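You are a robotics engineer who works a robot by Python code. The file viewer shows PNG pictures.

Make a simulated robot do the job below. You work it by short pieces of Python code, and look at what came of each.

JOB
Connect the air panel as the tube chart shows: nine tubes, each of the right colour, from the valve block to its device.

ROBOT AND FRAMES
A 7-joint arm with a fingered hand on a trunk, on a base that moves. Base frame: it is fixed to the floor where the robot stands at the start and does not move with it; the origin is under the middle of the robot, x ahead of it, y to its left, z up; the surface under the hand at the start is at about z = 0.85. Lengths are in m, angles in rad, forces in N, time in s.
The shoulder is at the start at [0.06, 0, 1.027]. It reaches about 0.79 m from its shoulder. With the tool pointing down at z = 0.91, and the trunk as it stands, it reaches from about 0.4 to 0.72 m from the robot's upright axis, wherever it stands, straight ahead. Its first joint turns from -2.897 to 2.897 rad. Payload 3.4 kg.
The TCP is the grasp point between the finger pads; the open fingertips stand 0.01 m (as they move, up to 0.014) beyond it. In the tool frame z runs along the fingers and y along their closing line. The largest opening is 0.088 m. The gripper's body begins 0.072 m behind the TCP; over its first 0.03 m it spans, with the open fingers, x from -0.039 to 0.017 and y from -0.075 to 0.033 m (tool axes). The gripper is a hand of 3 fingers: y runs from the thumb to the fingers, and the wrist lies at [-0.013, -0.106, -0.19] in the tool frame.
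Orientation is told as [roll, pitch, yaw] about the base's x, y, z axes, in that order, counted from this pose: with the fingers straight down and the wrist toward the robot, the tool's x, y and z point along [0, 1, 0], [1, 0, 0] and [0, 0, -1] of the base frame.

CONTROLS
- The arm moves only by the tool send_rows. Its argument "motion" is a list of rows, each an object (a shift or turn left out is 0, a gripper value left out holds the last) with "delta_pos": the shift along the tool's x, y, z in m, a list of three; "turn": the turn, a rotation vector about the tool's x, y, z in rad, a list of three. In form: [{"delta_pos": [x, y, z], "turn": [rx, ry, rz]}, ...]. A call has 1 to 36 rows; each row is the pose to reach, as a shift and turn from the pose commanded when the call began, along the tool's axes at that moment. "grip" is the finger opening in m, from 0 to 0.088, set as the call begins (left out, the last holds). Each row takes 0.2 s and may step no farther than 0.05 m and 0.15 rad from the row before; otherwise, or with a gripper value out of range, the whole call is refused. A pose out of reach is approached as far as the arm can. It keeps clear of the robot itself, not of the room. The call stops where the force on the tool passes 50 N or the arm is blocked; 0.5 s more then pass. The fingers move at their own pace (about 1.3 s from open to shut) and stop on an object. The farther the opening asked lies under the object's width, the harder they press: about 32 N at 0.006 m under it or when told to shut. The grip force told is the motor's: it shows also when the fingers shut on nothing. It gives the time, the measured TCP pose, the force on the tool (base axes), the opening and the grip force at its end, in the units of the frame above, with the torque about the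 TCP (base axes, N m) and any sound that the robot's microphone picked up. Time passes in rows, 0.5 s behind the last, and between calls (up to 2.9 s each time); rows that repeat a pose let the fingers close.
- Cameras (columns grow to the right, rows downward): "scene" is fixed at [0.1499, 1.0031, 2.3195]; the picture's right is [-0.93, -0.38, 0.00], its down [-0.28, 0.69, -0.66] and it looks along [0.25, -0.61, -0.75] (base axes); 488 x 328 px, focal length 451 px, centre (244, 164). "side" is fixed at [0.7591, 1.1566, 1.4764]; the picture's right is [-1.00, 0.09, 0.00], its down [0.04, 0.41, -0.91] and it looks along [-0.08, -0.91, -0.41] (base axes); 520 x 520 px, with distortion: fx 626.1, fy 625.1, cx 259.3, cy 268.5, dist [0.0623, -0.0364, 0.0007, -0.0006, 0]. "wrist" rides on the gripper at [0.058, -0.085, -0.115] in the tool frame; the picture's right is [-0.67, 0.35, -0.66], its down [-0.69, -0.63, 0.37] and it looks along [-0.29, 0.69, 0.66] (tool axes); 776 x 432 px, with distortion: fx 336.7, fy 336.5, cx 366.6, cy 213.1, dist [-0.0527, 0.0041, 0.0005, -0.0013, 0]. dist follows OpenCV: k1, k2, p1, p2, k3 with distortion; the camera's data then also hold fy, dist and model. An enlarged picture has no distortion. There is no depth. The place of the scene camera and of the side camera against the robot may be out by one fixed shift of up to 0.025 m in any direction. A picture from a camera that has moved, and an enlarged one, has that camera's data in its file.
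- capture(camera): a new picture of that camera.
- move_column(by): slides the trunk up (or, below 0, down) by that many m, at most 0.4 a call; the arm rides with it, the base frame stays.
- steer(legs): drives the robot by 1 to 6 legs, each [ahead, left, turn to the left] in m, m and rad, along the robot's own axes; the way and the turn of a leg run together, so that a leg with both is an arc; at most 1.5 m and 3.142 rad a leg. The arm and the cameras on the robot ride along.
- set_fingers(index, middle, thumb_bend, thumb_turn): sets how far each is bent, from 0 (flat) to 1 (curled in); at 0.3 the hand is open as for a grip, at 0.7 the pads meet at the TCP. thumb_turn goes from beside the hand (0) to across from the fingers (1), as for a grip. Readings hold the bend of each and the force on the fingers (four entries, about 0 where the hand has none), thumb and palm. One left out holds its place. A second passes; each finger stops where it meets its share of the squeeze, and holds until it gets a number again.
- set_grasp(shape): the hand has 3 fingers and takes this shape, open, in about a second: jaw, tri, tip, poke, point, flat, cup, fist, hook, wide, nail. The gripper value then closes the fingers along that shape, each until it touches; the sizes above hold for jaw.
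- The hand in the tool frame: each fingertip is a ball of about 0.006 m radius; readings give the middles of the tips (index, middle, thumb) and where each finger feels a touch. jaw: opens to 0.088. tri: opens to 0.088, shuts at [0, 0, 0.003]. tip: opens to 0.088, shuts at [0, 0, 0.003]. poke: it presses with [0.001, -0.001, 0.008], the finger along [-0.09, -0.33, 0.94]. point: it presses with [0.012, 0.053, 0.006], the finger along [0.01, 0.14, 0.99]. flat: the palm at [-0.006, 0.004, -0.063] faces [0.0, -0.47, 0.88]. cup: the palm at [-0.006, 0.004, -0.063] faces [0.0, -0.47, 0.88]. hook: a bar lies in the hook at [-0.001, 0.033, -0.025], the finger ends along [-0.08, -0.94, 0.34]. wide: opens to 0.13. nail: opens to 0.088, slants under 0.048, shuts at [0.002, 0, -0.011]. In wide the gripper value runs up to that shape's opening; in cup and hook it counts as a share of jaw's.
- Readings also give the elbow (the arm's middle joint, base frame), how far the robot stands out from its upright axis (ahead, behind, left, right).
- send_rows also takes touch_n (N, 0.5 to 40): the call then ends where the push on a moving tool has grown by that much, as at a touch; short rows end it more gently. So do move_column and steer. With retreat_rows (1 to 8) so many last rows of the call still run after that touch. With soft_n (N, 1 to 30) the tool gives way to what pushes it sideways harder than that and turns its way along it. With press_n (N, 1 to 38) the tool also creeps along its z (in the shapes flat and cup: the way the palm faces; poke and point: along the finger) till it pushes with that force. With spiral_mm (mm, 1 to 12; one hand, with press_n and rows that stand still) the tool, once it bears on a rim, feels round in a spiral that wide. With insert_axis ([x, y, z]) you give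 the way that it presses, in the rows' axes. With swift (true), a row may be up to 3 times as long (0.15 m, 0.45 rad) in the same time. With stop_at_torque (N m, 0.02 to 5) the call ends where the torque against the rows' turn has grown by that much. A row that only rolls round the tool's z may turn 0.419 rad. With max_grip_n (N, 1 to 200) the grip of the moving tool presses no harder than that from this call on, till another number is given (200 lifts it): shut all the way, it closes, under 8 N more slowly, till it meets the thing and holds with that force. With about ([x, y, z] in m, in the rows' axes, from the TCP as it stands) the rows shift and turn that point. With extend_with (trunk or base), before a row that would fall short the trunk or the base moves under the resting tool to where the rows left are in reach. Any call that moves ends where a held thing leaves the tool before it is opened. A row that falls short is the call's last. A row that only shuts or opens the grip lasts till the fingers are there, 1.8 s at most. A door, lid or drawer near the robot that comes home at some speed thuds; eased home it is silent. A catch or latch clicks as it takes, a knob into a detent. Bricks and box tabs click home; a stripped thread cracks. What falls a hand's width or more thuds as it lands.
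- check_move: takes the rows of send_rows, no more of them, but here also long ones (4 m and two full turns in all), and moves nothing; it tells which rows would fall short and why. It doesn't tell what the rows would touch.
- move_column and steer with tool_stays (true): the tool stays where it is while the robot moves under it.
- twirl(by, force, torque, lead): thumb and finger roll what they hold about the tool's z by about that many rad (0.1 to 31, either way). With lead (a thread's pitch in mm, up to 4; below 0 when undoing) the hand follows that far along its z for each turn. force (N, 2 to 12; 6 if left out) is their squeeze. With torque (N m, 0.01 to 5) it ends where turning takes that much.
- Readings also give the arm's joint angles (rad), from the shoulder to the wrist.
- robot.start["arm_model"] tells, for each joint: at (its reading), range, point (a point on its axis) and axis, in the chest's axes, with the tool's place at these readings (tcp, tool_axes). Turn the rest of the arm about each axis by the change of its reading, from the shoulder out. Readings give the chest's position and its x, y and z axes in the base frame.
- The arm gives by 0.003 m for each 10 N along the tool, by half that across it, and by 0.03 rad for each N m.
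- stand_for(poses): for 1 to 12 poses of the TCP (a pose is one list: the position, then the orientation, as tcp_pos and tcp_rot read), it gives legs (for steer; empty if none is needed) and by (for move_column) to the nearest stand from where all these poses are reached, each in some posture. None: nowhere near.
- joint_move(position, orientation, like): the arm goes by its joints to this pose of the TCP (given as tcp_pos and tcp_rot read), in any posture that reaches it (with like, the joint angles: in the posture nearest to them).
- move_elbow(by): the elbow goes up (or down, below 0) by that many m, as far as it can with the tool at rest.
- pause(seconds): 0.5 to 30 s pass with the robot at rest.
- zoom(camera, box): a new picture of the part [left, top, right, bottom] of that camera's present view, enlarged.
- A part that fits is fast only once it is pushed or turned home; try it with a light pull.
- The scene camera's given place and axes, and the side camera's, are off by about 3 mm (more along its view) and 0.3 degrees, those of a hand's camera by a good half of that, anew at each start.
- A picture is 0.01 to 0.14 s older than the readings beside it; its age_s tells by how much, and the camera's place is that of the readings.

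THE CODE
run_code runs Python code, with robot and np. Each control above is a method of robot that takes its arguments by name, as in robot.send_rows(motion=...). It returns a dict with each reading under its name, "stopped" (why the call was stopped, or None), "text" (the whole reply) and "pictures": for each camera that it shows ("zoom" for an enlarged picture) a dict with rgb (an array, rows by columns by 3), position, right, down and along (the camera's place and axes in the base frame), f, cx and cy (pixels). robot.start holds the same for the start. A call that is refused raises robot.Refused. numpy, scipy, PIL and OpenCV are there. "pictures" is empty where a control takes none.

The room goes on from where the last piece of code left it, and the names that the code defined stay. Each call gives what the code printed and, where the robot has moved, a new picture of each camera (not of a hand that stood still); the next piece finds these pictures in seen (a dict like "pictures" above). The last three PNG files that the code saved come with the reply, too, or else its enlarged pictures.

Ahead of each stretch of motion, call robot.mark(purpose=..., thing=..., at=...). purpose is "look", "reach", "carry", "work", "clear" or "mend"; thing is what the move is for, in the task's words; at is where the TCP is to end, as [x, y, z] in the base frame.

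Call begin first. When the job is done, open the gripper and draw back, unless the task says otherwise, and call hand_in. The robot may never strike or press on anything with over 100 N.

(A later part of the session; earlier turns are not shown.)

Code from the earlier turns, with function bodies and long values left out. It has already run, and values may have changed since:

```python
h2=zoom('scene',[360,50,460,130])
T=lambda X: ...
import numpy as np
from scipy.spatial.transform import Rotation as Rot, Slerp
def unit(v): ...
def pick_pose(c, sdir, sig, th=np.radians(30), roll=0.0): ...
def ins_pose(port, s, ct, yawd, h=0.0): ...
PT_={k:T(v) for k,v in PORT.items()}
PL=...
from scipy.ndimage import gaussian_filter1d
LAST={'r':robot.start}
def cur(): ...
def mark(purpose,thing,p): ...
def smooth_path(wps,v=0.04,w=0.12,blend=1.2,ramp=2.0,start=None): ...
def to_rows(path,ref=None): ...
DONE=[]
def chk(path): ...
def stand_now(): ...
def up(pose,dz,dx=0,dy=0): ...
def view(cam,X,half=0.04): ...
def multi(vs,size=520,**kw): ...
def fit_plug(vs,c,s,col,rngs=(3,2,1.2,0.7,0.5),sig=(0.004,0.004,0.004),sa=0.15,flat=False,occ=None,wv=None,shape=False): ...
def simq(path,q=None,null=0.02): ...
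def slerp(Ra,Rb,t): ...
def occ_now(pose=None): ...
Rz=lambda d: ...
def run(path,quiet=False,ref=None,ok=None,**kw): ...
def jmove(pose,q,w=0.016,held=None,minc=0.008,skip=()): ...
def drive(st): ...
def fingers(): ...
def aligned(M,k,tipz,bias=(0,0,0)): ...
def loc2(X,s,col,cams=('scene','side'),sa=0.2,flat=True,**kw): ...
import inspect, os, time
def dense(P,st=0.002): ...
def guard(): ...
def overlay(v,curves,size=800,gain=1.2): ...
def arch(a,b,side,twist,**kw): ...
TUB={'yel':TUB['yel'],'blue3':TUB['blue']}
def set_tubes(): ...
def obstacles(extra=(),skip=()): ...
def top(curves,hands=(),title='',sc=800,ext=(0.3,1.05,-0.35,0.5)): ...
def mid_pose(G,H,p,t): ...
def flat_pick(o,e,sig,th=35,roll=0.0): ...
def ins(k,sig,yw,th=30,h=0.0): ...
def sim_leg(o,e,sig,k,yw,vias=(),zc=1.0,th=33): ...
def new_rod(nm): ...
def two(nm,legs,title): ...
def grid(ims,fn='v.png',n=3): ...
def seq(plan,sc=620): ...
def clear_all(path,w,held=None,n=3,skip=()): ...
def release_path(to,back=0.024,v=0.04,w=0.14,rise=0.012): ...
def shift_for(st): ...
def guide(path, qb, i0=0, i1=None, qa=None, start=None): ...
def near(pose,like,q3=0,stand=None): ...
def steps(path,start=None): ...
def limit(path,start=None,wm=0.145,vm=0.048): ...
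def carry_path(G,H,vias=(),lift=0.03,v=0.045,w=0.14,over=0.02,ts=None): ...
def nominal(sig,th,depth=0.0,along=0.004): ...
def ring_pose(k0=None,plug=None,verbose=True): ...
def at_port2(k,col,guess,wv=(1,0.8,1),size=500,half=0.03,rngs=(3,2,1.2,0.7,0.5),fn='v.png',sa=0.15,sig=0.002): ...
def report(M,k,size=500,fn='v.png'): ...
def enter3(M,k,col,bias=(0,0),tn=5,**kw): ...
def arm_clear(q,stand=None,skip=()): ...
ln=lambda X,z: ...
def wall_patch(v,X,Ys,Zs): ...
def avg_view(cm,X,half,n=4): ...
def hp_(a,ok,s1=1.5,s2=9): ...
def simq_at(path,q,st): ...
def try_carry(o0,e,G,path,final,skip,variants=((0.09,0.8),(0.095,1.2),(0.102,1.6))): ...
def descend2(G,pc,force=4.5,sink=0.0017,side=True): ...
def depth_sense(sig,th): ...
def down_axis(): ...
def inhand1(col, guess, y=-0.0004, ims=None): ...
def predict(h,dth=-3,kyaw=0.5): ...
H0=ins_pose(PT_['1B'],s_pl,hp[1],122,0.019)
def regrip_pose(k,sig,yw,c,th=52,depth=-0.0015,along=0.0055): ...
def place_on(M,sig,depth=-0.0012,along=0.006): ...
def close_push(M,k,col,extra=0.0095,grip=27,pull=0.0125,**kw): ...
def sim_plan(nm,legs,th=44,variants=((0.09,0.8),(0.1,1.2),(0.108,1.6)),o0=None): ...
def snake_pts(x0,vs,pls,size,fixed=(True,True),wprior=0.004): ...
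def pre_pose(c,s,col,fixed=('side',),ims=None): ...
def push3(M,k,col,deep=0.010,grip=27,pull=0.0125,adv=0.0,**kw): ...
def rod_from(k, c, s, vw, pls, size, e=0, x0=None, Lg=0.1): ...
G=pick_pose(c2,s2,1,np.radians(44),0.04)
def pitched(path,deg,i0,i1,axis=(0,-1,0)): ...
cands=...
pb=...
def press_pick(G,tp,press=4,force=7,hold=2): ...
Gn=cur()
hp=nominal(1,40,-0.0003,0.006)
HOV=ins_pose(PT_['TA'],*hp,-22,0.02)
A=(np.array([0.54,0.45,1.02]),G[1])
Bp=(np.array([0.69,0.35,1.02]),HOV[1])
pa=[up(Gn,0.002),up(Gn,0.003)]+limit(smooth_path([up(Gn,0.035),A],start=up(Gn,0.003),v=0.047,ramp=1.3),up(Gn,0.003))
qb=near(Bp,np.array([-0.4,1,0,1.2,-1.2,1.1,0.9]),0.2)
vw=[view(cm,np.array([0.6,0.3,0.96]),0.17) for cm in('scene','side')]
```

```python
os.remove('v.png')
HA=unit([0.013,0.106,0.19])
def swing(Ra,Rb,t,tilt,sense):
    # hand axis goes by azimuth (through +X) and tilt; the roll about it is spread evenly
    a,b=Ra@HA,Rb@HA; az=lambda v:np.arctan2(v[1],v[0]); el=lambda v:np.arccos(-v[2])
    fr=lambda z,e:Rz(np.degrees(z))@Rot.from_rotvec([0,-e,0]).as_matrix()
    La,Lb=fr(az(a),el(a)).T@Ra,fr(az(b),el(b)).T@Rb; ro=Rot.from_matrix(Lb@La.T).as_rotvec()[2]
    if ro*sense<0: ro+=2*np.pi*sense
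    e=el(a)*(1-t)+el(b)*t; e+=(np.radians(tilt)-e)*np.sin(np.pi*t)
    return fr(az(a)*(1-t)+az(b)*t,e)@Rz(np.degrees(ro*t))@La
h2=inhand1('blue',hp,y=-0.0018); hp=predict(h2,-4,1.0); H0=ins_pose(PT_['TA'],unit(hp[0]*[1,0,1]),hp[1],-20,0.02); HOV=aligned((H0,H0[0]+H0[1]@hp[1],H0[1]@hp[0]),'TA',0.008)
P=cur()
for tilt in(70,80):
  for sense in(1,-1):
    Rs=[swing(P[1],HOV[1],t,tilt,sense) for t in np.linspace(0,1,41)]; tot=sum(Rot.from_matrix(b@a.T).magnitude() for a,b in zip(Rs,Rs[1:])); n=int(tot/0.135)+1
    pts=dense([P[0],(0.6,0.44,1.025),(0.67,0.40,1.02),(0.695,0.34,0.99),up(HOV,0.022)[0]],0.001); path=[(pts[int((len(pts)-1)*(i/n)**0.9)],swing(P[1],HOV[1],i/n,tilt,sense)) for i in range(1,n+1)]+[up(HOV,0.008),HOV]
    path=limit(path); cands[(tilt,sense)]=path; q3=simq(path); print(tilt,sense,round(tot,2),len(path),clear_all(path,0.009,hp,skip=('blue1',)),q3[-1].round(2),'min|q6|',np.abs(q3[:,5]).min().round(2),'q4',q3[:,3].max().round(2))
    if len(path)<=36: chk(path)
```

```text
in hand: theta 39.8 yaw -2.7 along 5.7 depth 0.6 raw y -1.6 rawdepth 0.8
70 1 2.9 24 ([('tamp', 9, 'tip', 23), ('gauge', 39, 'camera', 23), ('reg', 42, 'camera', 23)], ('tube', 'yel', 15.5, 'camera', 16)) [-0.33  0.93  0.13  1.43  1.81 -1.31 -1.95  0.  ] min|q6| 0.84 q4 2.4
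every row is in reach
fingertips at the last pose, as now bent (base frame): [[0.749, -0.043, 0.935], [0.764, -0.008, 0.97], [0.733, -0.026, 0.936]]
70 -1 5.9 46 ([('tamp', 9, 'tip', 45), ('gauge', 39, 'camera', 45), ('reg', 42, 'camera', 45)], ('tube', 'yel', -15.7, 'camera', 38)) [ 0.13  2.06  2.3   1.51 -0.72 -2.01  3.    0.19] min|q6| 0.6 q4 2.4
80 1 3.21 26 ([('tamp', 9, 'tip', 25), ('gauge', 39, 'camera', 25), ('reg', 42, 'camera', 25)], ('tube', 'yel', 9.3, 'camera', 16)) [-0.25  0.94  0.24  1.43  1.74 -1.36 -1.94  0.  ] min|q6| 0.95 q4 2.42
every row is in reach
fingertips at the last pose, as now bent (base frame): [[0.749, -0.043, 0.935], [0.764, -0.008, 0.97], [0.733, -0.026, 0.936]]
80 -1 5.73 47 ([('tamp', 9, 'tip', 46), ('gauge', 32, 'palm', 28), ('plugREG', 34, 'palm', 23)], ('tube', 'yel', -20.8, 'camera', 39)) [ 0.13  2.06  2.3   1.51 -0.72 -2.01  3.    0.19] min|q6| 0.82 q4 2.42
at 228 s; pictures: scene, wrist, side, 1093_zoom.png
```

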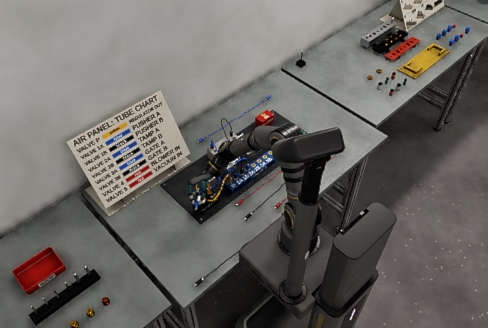

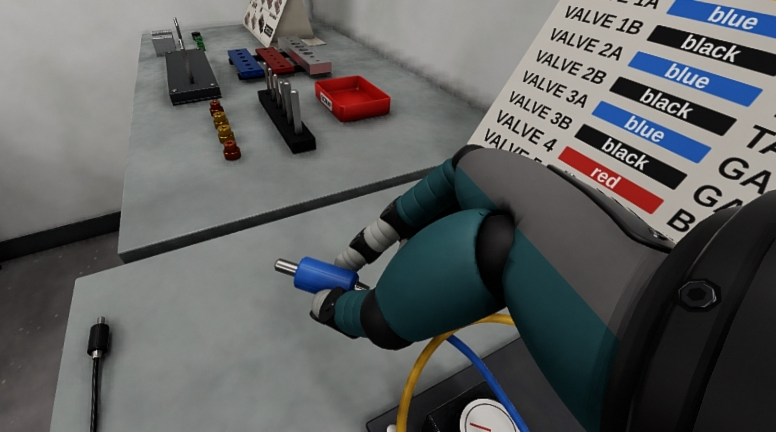

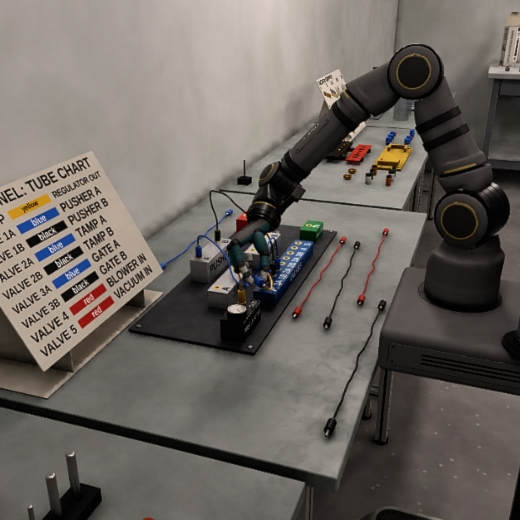

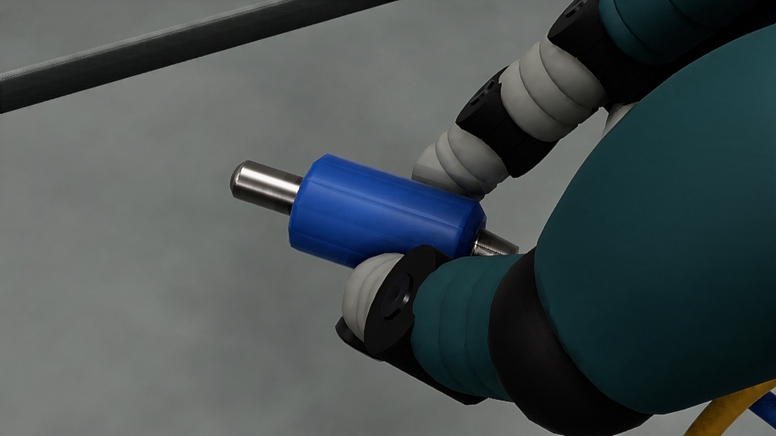

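```python
tilt=58; Rs=[swing(P[1],HOV[1],t,tilt,1) for t in np.linspace(0,1,201)]; cum=np.r_[0,np.cumsum([Rot.from_matrix(b@a.T).magnitude() for a,b in zip(Rs,Rs[1:])])]; n=int(cum[-1]/0.144)+1
pts=dense([P[0],(0.6,0.44,1.025),(0.67,0.40,1.02),(0.695,0.34,0.99),up(HOV,0.02)[0]],0.001)
path=limit([(pts[int((len(pts)-1)*(i/n)**0.9)],swing(P[1],HOV[1],np.interp(i/n*cum[-1],cum,np.linspace(0,1,201)),tilt,1)) for i in range(1,n+1)]+[up(HOV,0.007),HOV],wm=0.149)
print(len(path),clear_all(path,0.009,hp,skip=('blue1',))); t_=robot.check_move(motion=to_rows(path,None))['text']; print(t_[:80]); assert t_.startswith('every row')
r=run(path,max_grip_n=3.6); fingers(); print(depth_sense(1,36))
M=at_port2('TA','blue',hp,wv=(1,0.5,0.7))
```

```text
20 ([('tamp', 9, 'tip', 19), ('gauge', 39, 'camera', 19), ('reg', 42, 'camera', 19)], ('tube', 'yel', 21.6, 'camera', 14))
every row is in reach
fingertips at the last pose, as now bent (base frame): [[0
t 232.5 stop None | tcp [0.6904 0.2822 0.9384] F [ 0.   0.1 -0.6] w 0.0085 gf 3.0 | chest z 1.1201 q [-0.32  0.93  0.14  1.41  1.81 -1.32 -1.96]
   err mm [-0.5  1.4 -1. ] mrad [ 0.7  1.4 -2.2]
   tips [[0.0004, 0.0092, 0.0043], [0.0007, -0.013, 0.0032]] touch [[0.0011, 0.0059, 0.0035], None, [0.0006, -0.0084, 0.0031]] [3.0, 0.1, 0.0, 0.0, 3.0, 0.0]
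0.2
  rings ['TA', 'TB'] shift [-1.3 -0.8  0.2] res 0.4 vs reading [-1.  -0.7  1.6]
 tip-port mm [ 0.1 -2.2  8.9] axis [ 0.025 -0.106 -0.994] theta 41.1 yaw 0.7 along 5.7 depth -0.2 y -0.8
at 233 s; pictures: scene, wrist, side, v.png
```

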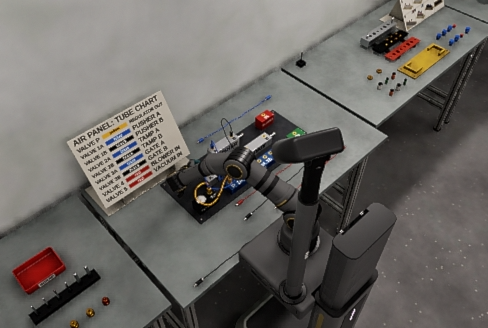

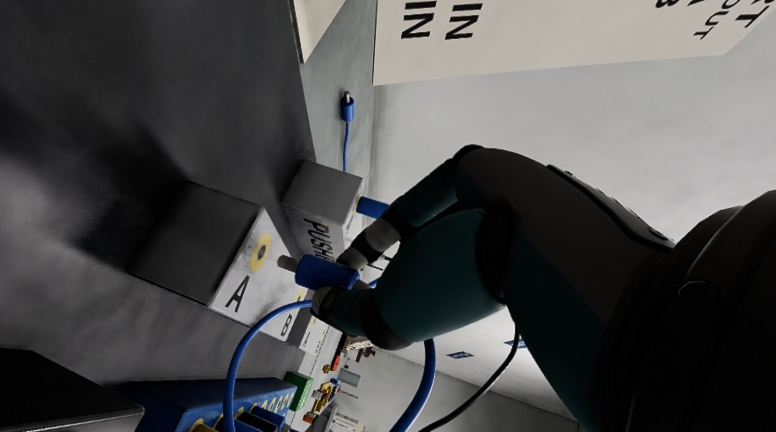

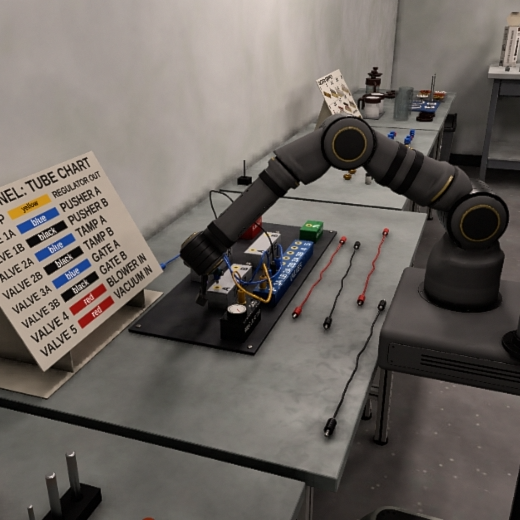

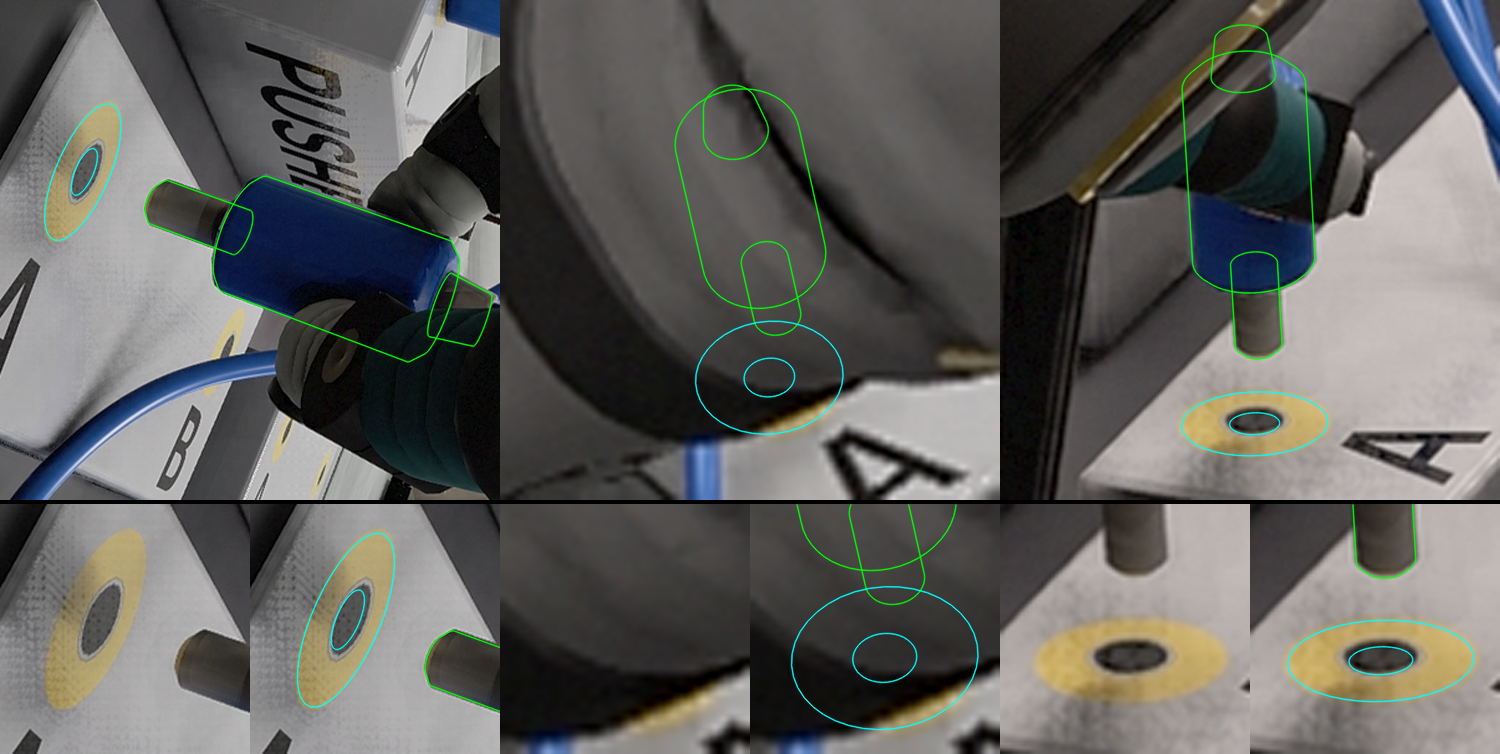

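```python
vs=LAST['vs']; tp=LAST['tp']; occ=occ_now(tp)
for sel in([0],[0,2]):
    c_,s_=fit_plug([vs[i] for i in sel],M[1],M[2],'blue',occ=occ,sa=0.1,sig=(0.003,)*3,rngs=(0.7,0.5)); print(sel,((c_+s_*0.025-PT_['TA'])*1e3).round(1),s_.round(3),(tp[1].T@(c_-tp[0])*1e3).round(1))
print(unit(PT_['TA']-T(vs[0]['position'])),unit(PT_['TA']-T(vs[2]['position'])))
```

```text
[0] [ 0.3 -2.9  8.6] [ 0.022 -0.101 -0.995] [ 4.2 -0.3  7.4]
[0, 2] [ 0.2 -2.6  8.8] [ 0.026 -0.117 -0.993] [ 4.4 -0.6  6.8]
[ 0.2002 -0.911  -0.3605] [ 0.3656 -0.8215 -0.4376]
at 233 s; pictures: none, as the robot has not moved
```

```python
mark('work','blue tube into tamp A',M[0][0]-[0,0,0.02])
M=enter3(M,'TA','blue',wv=(1,0.0,0.7),size=420); print(depth_sense(1,41))
```

```text
t 233.9 stop None | tcp [0.6927 0.2812 0.9253] F [-0.3  0.3  2.6] w 0.0082 gf 3.1 | chest z 1.1202 q [-0.26  0.92  0.18  1.43  1.84 -1.24 -1.97]
   err mm [ 2.6  0.9 -0.4] mrad [-0.6 -1.4  2.8]
   tips [[0.0013, 0.0082, 0.0048], [0.0, -0.0124, 0.0021]] touch [[0.0013, 0.007, 0.0039], None, [0.0001, -0.0081, 0.0029]] [2.6, 0.0, 0.0, 0.0, 2.9, 0.0]
  rings ['TA'] shift [-1.2  0.1  0.6] res 0.2 vs reading [-1.9 -1.   0.7]
 tip-port mm [ 0.4 -0.3 -3.5] axis [-0.036  0.02  -0.999] theta 40.9 yaw -1.7 along 3.7 depth 0.4 y 0.1
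0.3
at 234 s; pictures: scene, wrist, side, v.png
```

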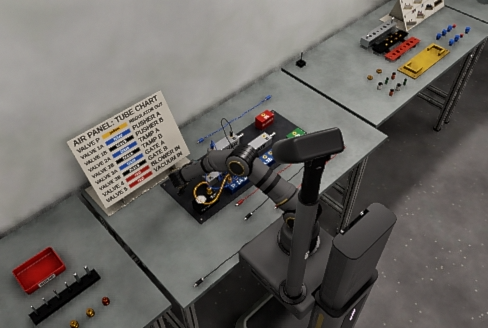

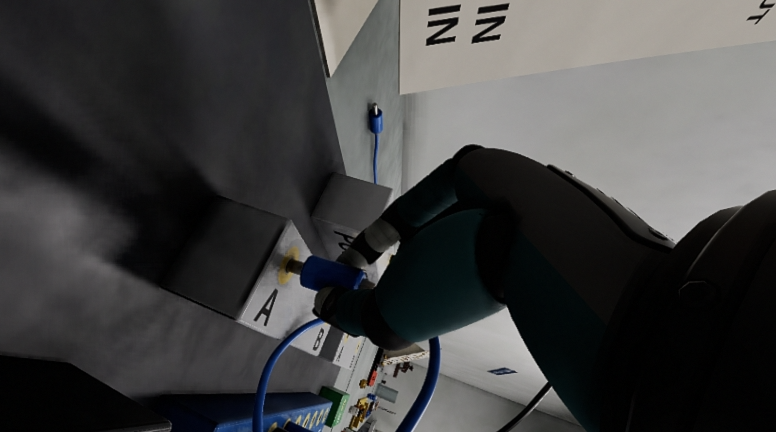

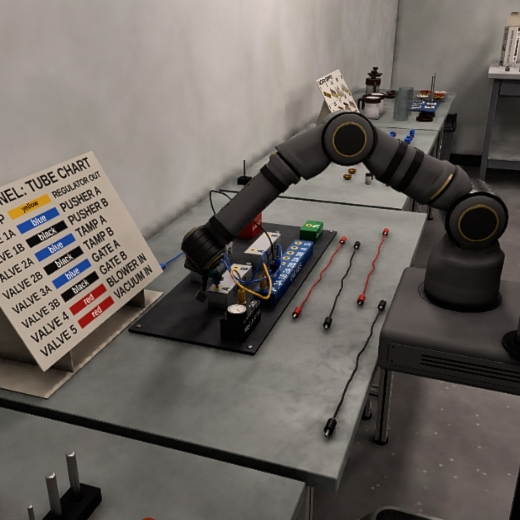

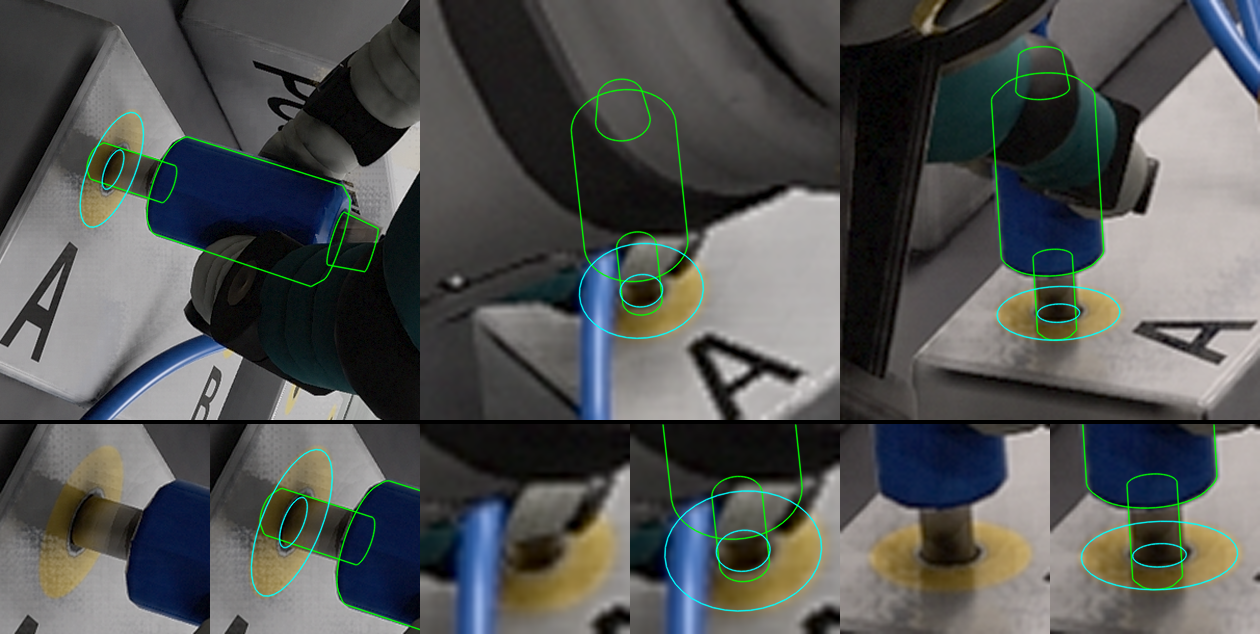

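```python
sn,M2=push3(M,'TA','blue',size=380,wv=(1,0.0,0.7),pull=0.0115,grip=26)
```

```text
t 236.0 stop None | tcp [0.6909 0.2816 0.9158] F [ 2.2 -0.9 -2.6] w 0.0059 gf 26.0 | chest z 1.1189 q [-0.26  0.93  0.18  1.44  1.84 -1.23 -1.95]
   err mm [ 1.1  0.7 -3.2] mrad [0.9 1.8 0.2]
   tips [[0.0006, 0.0083, 0.0031], [0.0005, -0.0114, 0.0016]] touch [[0.0012, 0.0076, 0.0036], None, [0.001, -0.007, 0.0022]] [24.0, 0.0, 0.0, 0.0, 21.6, 0.1]
   ['heard: snap']
  reg 0.60 [0.9 3.  0. ]  rings ['TA'] shift [-1.5  0.2  1.1] res 0.2 vs reading [-2.2 -1.4  1.2]
 tip-port mm [  0.5  -0.7 -11.5] axis [ 0.039 -0.018 -0.999] theta 41.4 yaw 3.1 along 2.8 depth -0.4 y 0.2
at 236 s; pictures: scene, wrist, side, v.png
```

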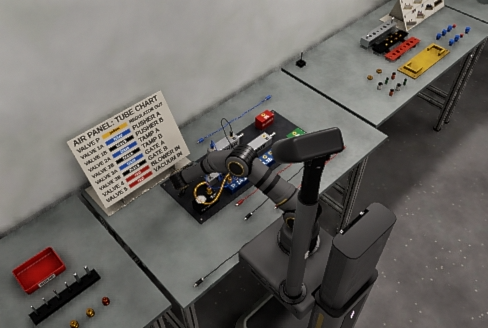

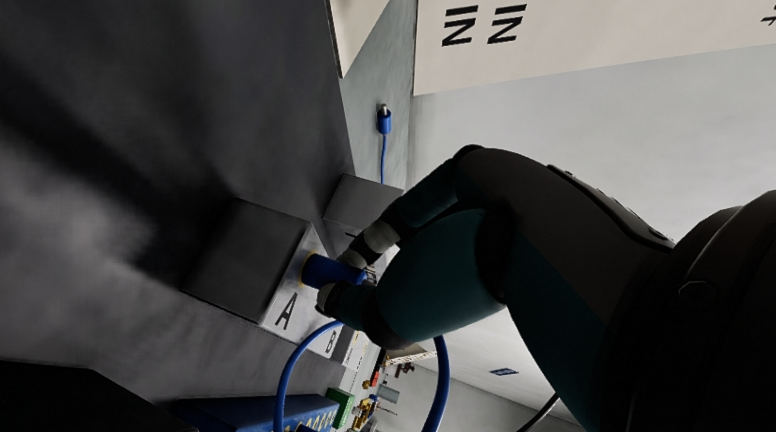

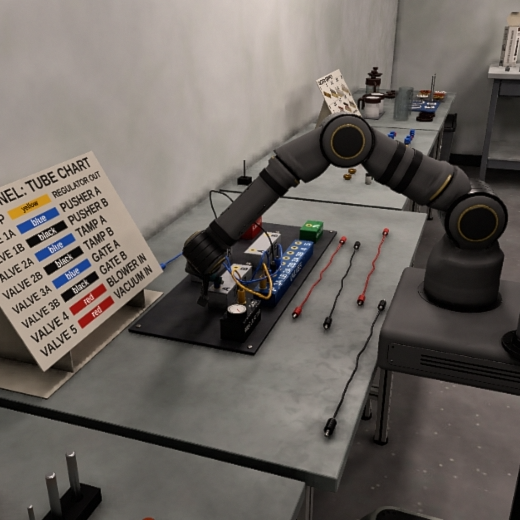

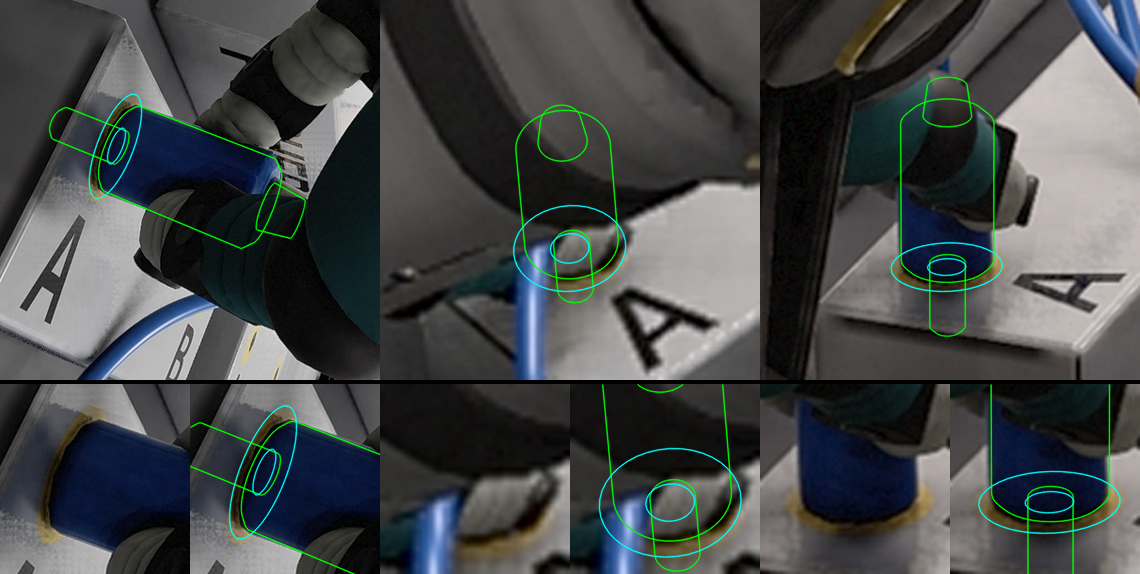

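```python
DONE.append('TA'); guard()
for f in os.listdir('.'):
    if f.endswith('.png'): os.remove(f)
vw=[view(cm,np.array([0.64,0.22,0.97]),0.17) for cm in('scene','side')]
o_=arch('2A','TA',1,0,Lg=0.11)
grid([overlay(v,[(TUB['yel'],(0,255,0))],size=640) for v in vw]+multi([view('wrist',np.array([0.63,0.2,0.98]),0.12)],640,gain=1.5))
cR,sR,v1=loc2(PL['blk1'][1],[0,-1,0],'blk',cams=('side',)); cL,sL,v2=loc2(PL['blk1'][0],[0,1,0],'blk',cams=('side',))
grid(multi(v1,260,plugs=[(cR,sR)])+multi(v2,260,plugs=[(cL,sL)]),'w.png')
```

```text
plug [ 0.4727 -0.1552  0.858 ] [ 0.0716 -0.9974 -0.0023]
plug [0.4442 0.279  0.8584] [-0.0737  0.9973  0.0029]
at 236 s; pictures: v.png, w.png
```

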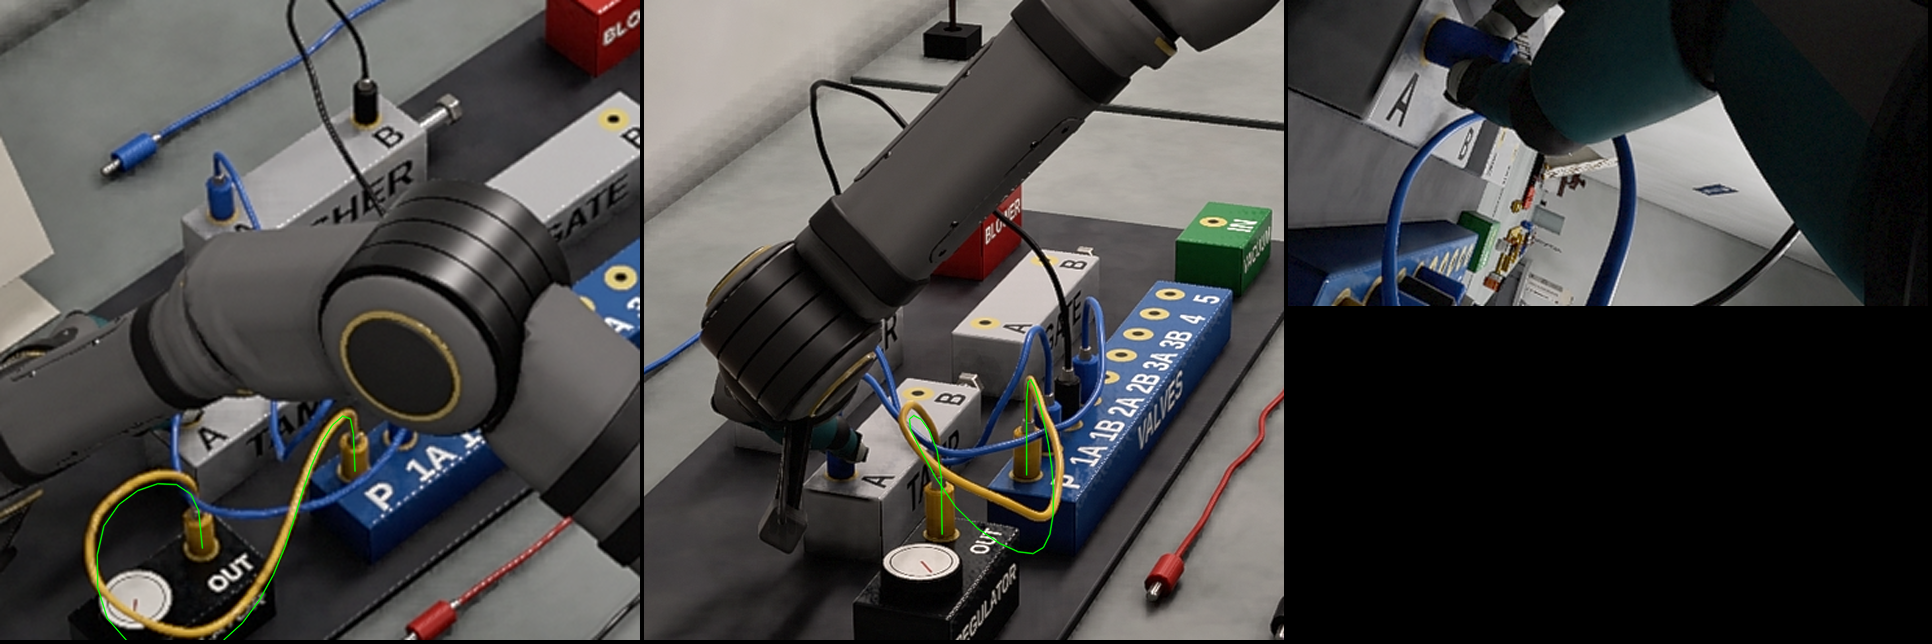

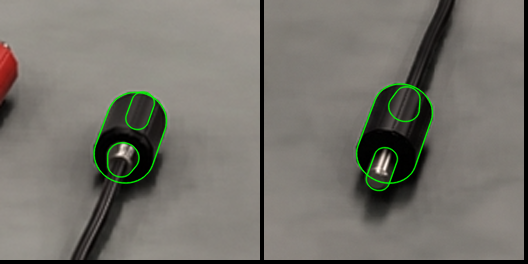

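```python
for f in os.listdir('.'):
    if f.endswith('.png'): os.remove(f)
TUB['blue1']=np.r_[[PT_['2A']],dense([(0.6,0.133,0.925),(0.598,0.14,0.955),(0.585,0.17,0.965),(0.575,0.21,0.945),(0.578,0.255,0.925),(0.60,0.295,0.925),(0.63,0.315,0.945),(0.66,0.305,0.975),(0.683,0.285,0.965),(0.689,0.279,0.931)],0.012),[PT_['TA']]]; set_tubes()
ST=np.array([0.07,-0.02,stand_now()[2]]); G=pick_pose(cR,sR,-1,np.radians(44),0.025); PRE=up(G,0.032,0,0.012); pn=cur()
MID=(np.array([0.475,0.06,1.0]),slerp(pn[1],G[1],0.6)); PD=shift_for(ST)(MID)
path=limit(release_path([(np.array([0.665,0.36,1.015]),slerp(pn[1],PD[1],0.3)),PD],v=0.038)); q1=simq(path); print(len(path),clear_all(path[2:],0.021),q1[-1].round(2),q1[:,3].max().round(2))
print('drive',clear_all([(PD[0]+(MID[0]-PD[0])*t,PD[1]) for t in np.linspace(0,1,10)],0.021))
p2=limit(smooth_path([(np.array([0.474,-0.08,0.95]),G[1]),PRE],start=MID),MID); q2=simq_at(p2+[G],q1[-1,:7],ST); print(len(p2),q2[-1].round(2),q2[:,3].max().round(2),clear_all(p2+[G],0.02))
mark('clear','blue tube at tamp A',PD[0]); r=run(path,grip=0.021)
mark('reach','black tube, right plug',PRE[0]); drive(ST)
p2=limit(smooth_path([(np.array([0.474,-0.08,0.95]),G[1]),PRE],v=0.038)); t_=robot.check_move(motion=to_rows(p2+[G],None))['text']; assert t_.startswith('every row'),t_
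r=run(p2); ims=[]; tp,c2,s2=pre_pose(cR,sR,'blk',fixed=(),ims=ims)
vw=[view(cm,np.array([0.66,0.17,0.97]),0.17) for cm in('scene','side')]
grid([overlay(v,[(TUB['blue1'],(255,0,0)),(TUB['blk3'],(0,255,0))],size=640) for v in vw]+ims)
```

```text
10 ([('plugTA', 8, 'tip', 0), ('tamp', 24, 'tip', 0), ('plugREG', 51, 'thumb', 0)], ('tube', 'blue1', 15.7, 'tip', 0)) [-0.46  0.3   0.29  2.16  1.91 -1.19 -1.79  0.  ] 2.16
drive ([('plugREG', 71, 'tip', 0), ('gauge', 80, 'tip', 0), ('plugP', 88, 'tip', 3)], ('tube', 'yel', 28.3, 'index', 0))
8 [-0.04  0.61 -0.09  2.49  0.61 -0.91 -0.97  0.  ] 2.56 ([('table', 1, 'tip', 8), ('plate', 44, 'index', 8), ('vac', 66, 'index', 8)], ('tube', 'blue1', 113.6, 'index', 0))
t 238.5 stop None | tcp [0.5448 0.3501 1.002 ] F [ 0.  -0.3  0.2] w 0.0203 gf 0.1 | chest z 1.1188 q [-0.37  0.31  0.38  2.15  1.9  -1.22 -1.79]
   err mm [-1.5  0.1  2. ] mrad [ 0.6  1.5 -3.3]
t 240.7 stop None | tcp [0.4741 0.0566 1.0016] F [-0.9  0.1  0.3] w 0.0203 gf 0.0 | chest z 1.12 q [-0.37  0.31  0.38  2.15  1.9  -1.22 -1.79]
stand [ 0.0684 -0.0207 -0.0202]
t 242.7 stop None | tcp [ 0.4714 -0.1372  0.896 ] F [0.4 0.2 0. ] w 0.0203 gf 0.1 | chest z 1.1192 q [ 0.02  0.44  0.02  2.54  0.73 -0.86 -1.13]
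   err mm [-1.4  0.3  3.4] mrad [-0.2 -1.   1.1]
plug [ 0.4717 -0.1534  0.8585] [ 0.0766 -0.9971 -0.0033] hand shift [0.1 0.6 1.1] plug shift [-1.1  1.8]
at 243 s; pictures: scene, wrist, side, v.png
```

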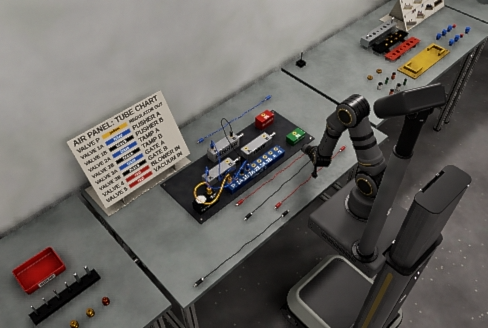

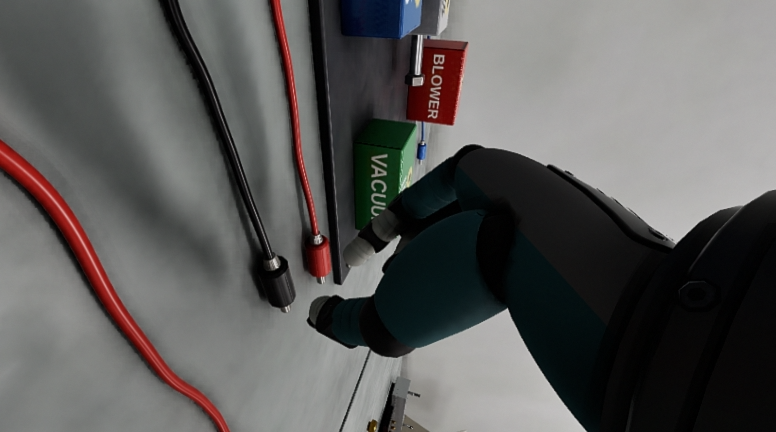

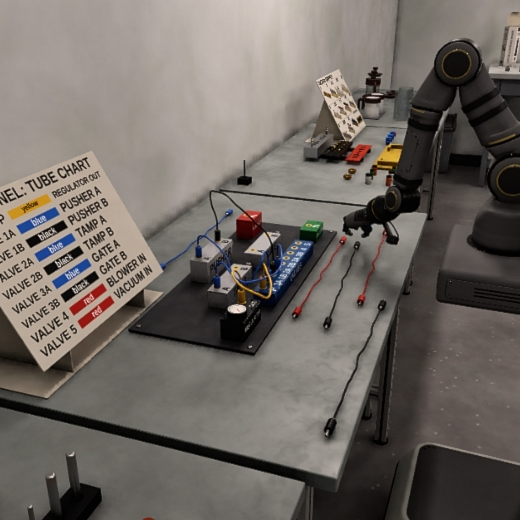

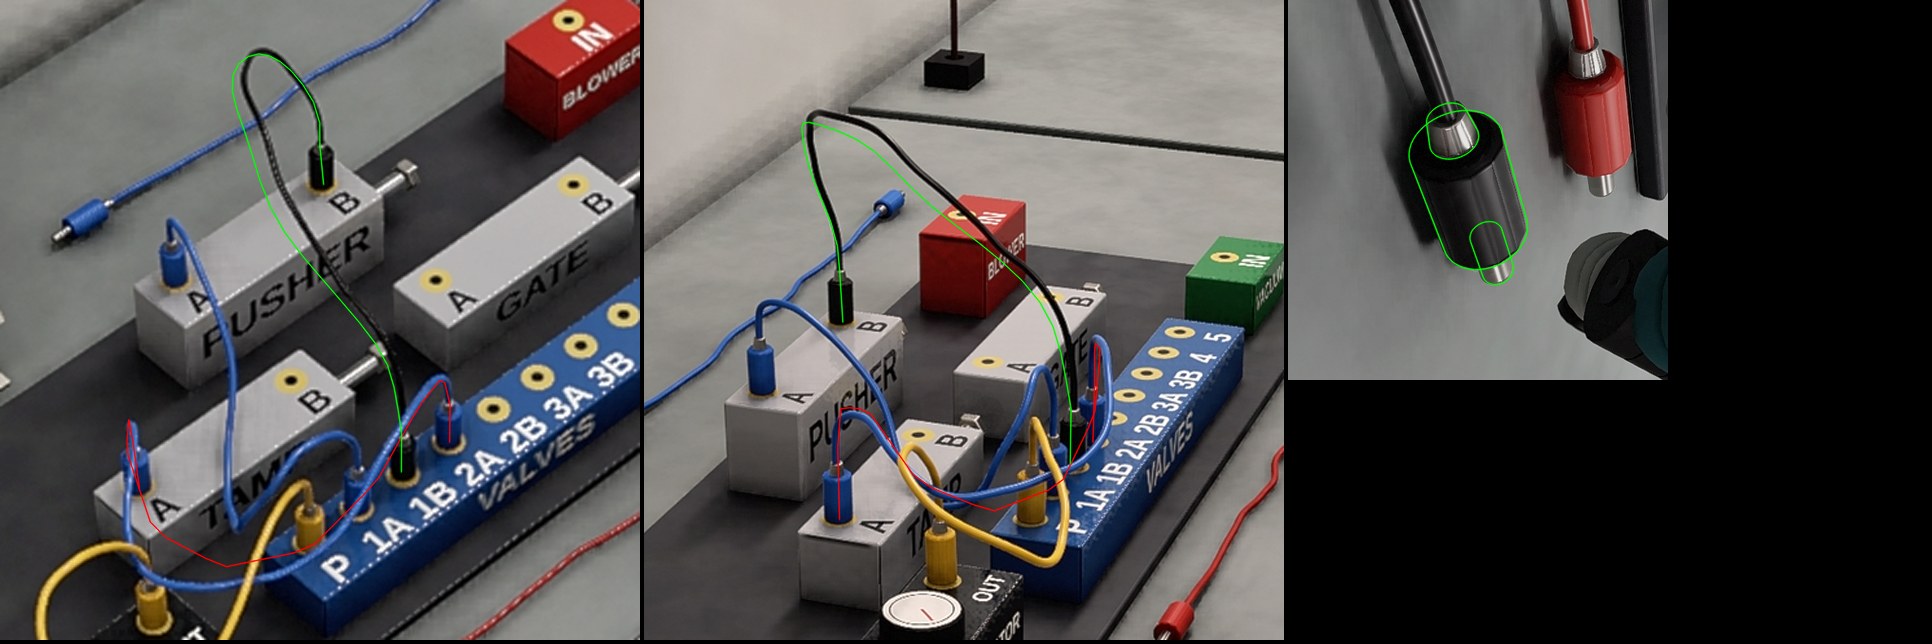

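```python
def swing_path(G,H,vias,t0=0.1,t1=0.92,tilt=None,v=0.042,w=0.14,lift=0.03,over=0.018,sense=None):
    pts=dense([G[0],G[0]+[0,0,lift]]+[np.array(p,float) for p in vias]+[H[0]+[0,0,over],H[0]],0.001); n=len(pts)
    pad=np.r_[2*pts[0]-pts[40:0:-1],pts,2*pts[-1]-pts[-2:-42:-1]]; pts=gaussian_filter1d(pad,11,axis=0)[40:-40]
    if tilt is not None and sense is None:
        tot=lambda sg:sum(Rot.from_matrix(swing(G[1],H[1],t+0.1,tilt,sg)@swing(G[1],H[1],t,tilt,sg).T).magnitude() for t in np.arange(0,0.99,0.1)); sense=1 if tot(1)<tot(-1) else -1
    u=np.linspace(0,1,161); P=np.c_[[np.interp(u*(n-1),np.arange(n),pts[:,i]) for i in range(3)]].T; t=np.clip((u-t0)/(t1-t0),0,1); t=0.6*t+0.4*t*t*(3-2*t)
    Rf=(lambda a:slerp(G[1],H[1],a)) if tilt is None else (lambda a:swing(G[1],H[1],a,tilt,sense)); Rs=[Rf(a) for a in t]
    d=np.linalg.norm(np.diff(P,axis=0),axis=1); sd=np.cumsum(d); vv=np.minimum(v,np.minimum(0.012+0.8*sd,0.008+0.7*(sd[-1]-sd)))
    c=np.r_[0,np.cumsum(np.maximum(d/vv,[Rot.from_matrix(b@a.T).magnitude()/w for a,b in zip(Rs,Rs[1:])]))]; m=int(np.ceil(c[-1])); k=np.interp(np.arange(1,m+1)/m*c[-1],c,np.arange(161))
    out=[(np.array([np.interp(a,np.arange(161),P[:,i]) for i in range(3)]),Rf(np.interp(a,np.arange(161),t))) for a in k]; out[-1]=H
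    return limit(out,G,wm=0.149)
def oracle(path): return robot.check_move(motion=to_rows(path,None))['text'].split('\n')[0][:150]
G=pick_pose(c2+[0.0004,-0.0012,0],s2,-1,np.radians(44),0.025); hp=nominal(-1,37,-0.0005,0.005); HOV=ins_pose(PT_['TB'],*hp,-10,0.02); qG=simq([G])[-1,:7]
for tilt in(None,45,52):
    p3=swing_path(G,HOV,[(0.53,-0.145,0.925),(0.62,-0.03,0.97),(0.683,0.1,0.965)],0.2,0.88,tilt,lift=0.02); q3=simq(p3,qG); cands[tilt]=p3
    print(tilt,len(p3),clear_all(p3[2:],0.009,hp),q3[-1].round(2),'min|q6|',np.abs(q3[:,5]).min().round(2),q3[:,3].max().round(2),oracle([G]+p3))
```

```text
None 18 ([('tamp', 9, 'tip', 15), ('rodT', 27, 'tip', 15), ('gate', 36, 'tip', 11)], ('tube', 'blue3', 23.8, 'tip', 15)) [ 0.46  1.03  0.78  1.66  2.45  0.22 -2.2   0.  ] min|q6| 0.01 2.51 every row is in reach
45 19 ([('tamp', 9, 'tip', 16), ('rodT', 27, 'tip', 16), ('vac', 37, 'tip', 1)], ('tube', 'blue3', 23.8, 'tip', 16)) [ 0.6   1.18  0.99  1.66 -0.04 -0.16  0.1   0.  ] min|q6| 0.09 2.51 every row is in reach
52 19 ([('tamp', 9, 'tip', 16), ('rodT', 27, 'tip', 16), ('vac', 37, 'tip', 0)], ('tube', 'blue3', 23.8, 'tip', 16)) [ 0.51  1.07  0.84  1.66 -0.56 -0.19  0.76  0.  ] min|q6| 0.13 2.51 every row is in reach
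at 243 s; pictures: scene, wrist, side
```

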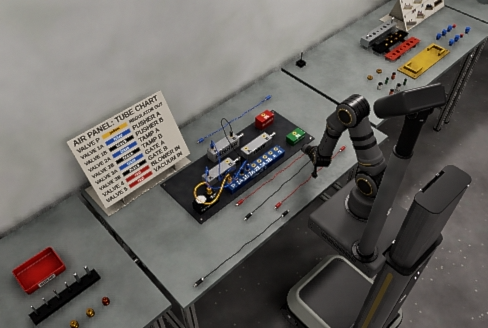

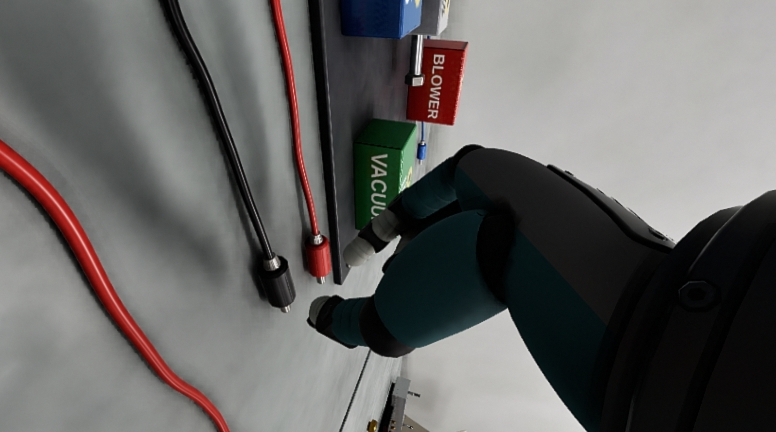

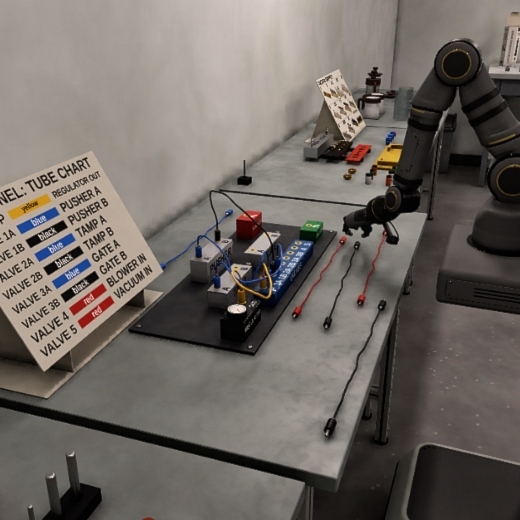

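```python
def press_pick(G,tp,force=7,hold=2,h=-0.0012):
    d=tp[0]-G[0]
    path=[(G[0]+[d[0]*(1-k),d[1]*(1-k),h+(d[2]-h)*(1-t)],slerp(tp[1],G[1],k)) for t,k in((0.15,0.35),(0.45,0.8),(0.72,1),(0.9,1),(1,1))]
    r=run(path,ref=tp); fingers(); f=r['contact_force'][2]; fi,ft=r['finger forces'][0],r['finger forces'][4]; f=max(f*0.5+(fi+ft)*0.5,0)
    if f>14: raise RuntimeError('standing on something')
    P=cur(); dz=float(np.clip((6.5-f)*0.00042,0.0,0.0027)); P2=up(P,-dz)
    if f>1.0 and min(fi,ft)<0.3:   # rock the other finger down
        sg=1 if fi<ft else -1; pv=P2[0]+P[1]@[0,-sg*0.019,0.009]; ax=unit(np.cross(P[1][:,1]*sg,[0,0,-1.])); Rr=Rot.from_rotvec(ax*0.025).as_matrix(); P2=(pv+Rr@(P2[0]-pv)+[0,0,0.0004],Rr@P[1])
    r=run([P2]*hold,grip=0.0,max_grip_n=force); fingers()
press_pick(G,tp)
ims=[]; h1=inhand1('blk',nominal(-1,44),y=-0.001,ims=ims); grid(ims+multi([view('side',c2,0.025)],420,gain=1.4))
```

```text
t 244.0 stop None | tcp [ 0.4738 -0.1481  0.8598] F [ 0.  -0.5 -0.9] w 0.0203 gf 0.0 | chest z 1.1192 q [ 0.05  0.62  0.01  2.48  0.61 -0.94 -1.03]
   err mm [ 1.7  0.8 -0. ] mrad [-1.  -4.1  4.1]
   tips [[-0.0004, 0.0161, 0.0034], [-0.0002, -0.0176, 0.0023]] touch None [0.0, 0.0, 0.0, 0.0, 0.0, 0.1]
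t 245.0 stop None | tcp [ 0.4725 -0.148   0.8588] F [0.4 0.1 2.1] w 0.0108 gf 7.4 | chest z 1.1192 q [ 0.05  0.62  0.01  2.48  0.6  -0.95 -1.02]
   err mm [-1.3  0.1  1.7] mrad [0. 0. 0.]
   tips [[0.0002, 0.0111, 0.0035], [-0.0013, -0.0125, 0.0016]] touch [[0.0004, 0.0089, 0.0043], None, [-0.0007, -0.0078, 0.0032]] [7.0, 0.0, 0.0, 0.0, 5.5, 0.0]
in hand: theta 42.8 yaw -0.4 along 2.4 depth 0.5 raw y -0.1 rawdepth 0.9
at 245 s; pictures: scene, wrist, side, v.png
```

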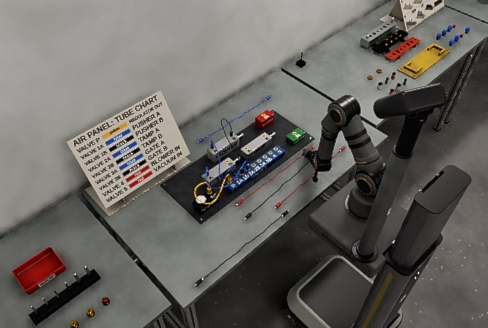

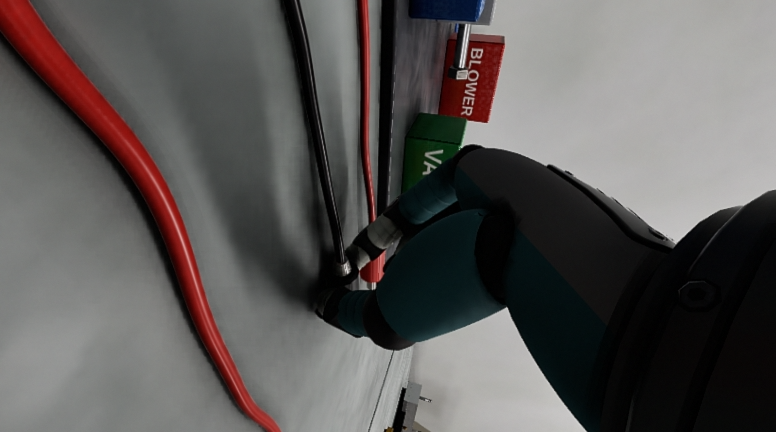

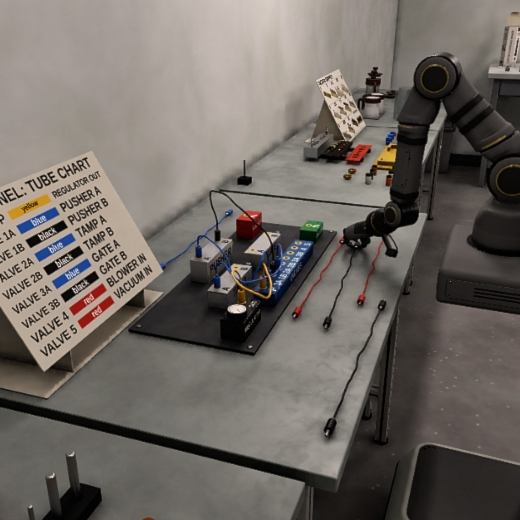

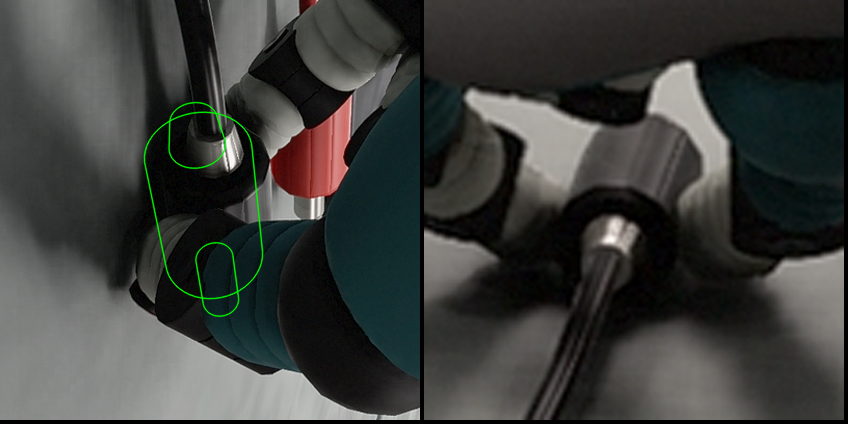

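```python
def go_carry(k,col,name,hp,HOV,vias,t0,t1,tilt,force=4,look={},**kw):
    Gn=cur(); G0=up(Gn,0.002); path=[up(Gn,0.0013)]+swing_path(G0,HOV,vias,t0,t1,tilt,**kw)
    t_=oracle(path); print(len(path),clear_all(path[3:],0.009,hp,skip=(name,)),t_); assert t_.startswith('every row')
    mark('carry',{'blk':'black','blue':'blue','red':'red'}[col]+' tube to '+NAME[k],HOV[0])
    r=run(path,max_grip_n=force); fingers(); print('   sense',depth_sense(np.sign(hp[0][0]),38))
    return at_port2(k,col,hp,**look)
NAME={'TB':'tamp B','2B':'valve 2B','GA':'gate A','3A':'valve 3A','GB':'gate B','3B':'valve 3B','BL':'blower','4':'valve 4','VA':'vacuum','5':'valve 5'}
M=go_carry('TB','blk','blk1',hp,HOV,[(0.53,-0.145,0.925),(0.62,-0.03,0.97),(0.683,0.1,0.965)],0.2,0.88,56,force=4.3,lift=0.02)
```

```text
21 ([('tamp', 9, 'tip', 17), ('rodT', 27, 'tip', 17), ('vac', 37, 'tip', 1)], ('tube', 'blue3', 23.8, 'tip', 17)) every row is in reach
t 249.7 stop None | tcp [0.6909 0.1646 0.9356] F [-0.8 -0.  -0.6] w 0.0105 gf 3.0 | chest z 1.119 q [ 0.54  1.12  0.89  1.64 -0.4  -0.16  0.55]
   err mm [ 2.2 -1.8 -2.8] mrad [-0.6  8.2 -3.7]
   tips [[0.0009, 0.011, 0.0029], [-0.0008, -0.0114, 0.0036]] touch [[0.0007, 0.0069, 0.0031], None, [0.0004, -0.0084, 0.0033]] [2.9, 0.0, 0.1, 0.0, 2.9, 0.0]
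   sense 0.5
  reg 0.44 [ 1.  -1.2  0. ]  rings ['TB'] shift [-0.9  1.1 -0.1] res 0.1 vs reading [-0.3  0.7 -0.1]
 tip-port mm [3.3 1.6 5.6] axis [ 0.045  0.108 -0.993] theta 43.8 yaw 2.0 along 4.4 depth -0.8 y -0.2
at 250 s; pictures: scene, wrist, side, v.png
```

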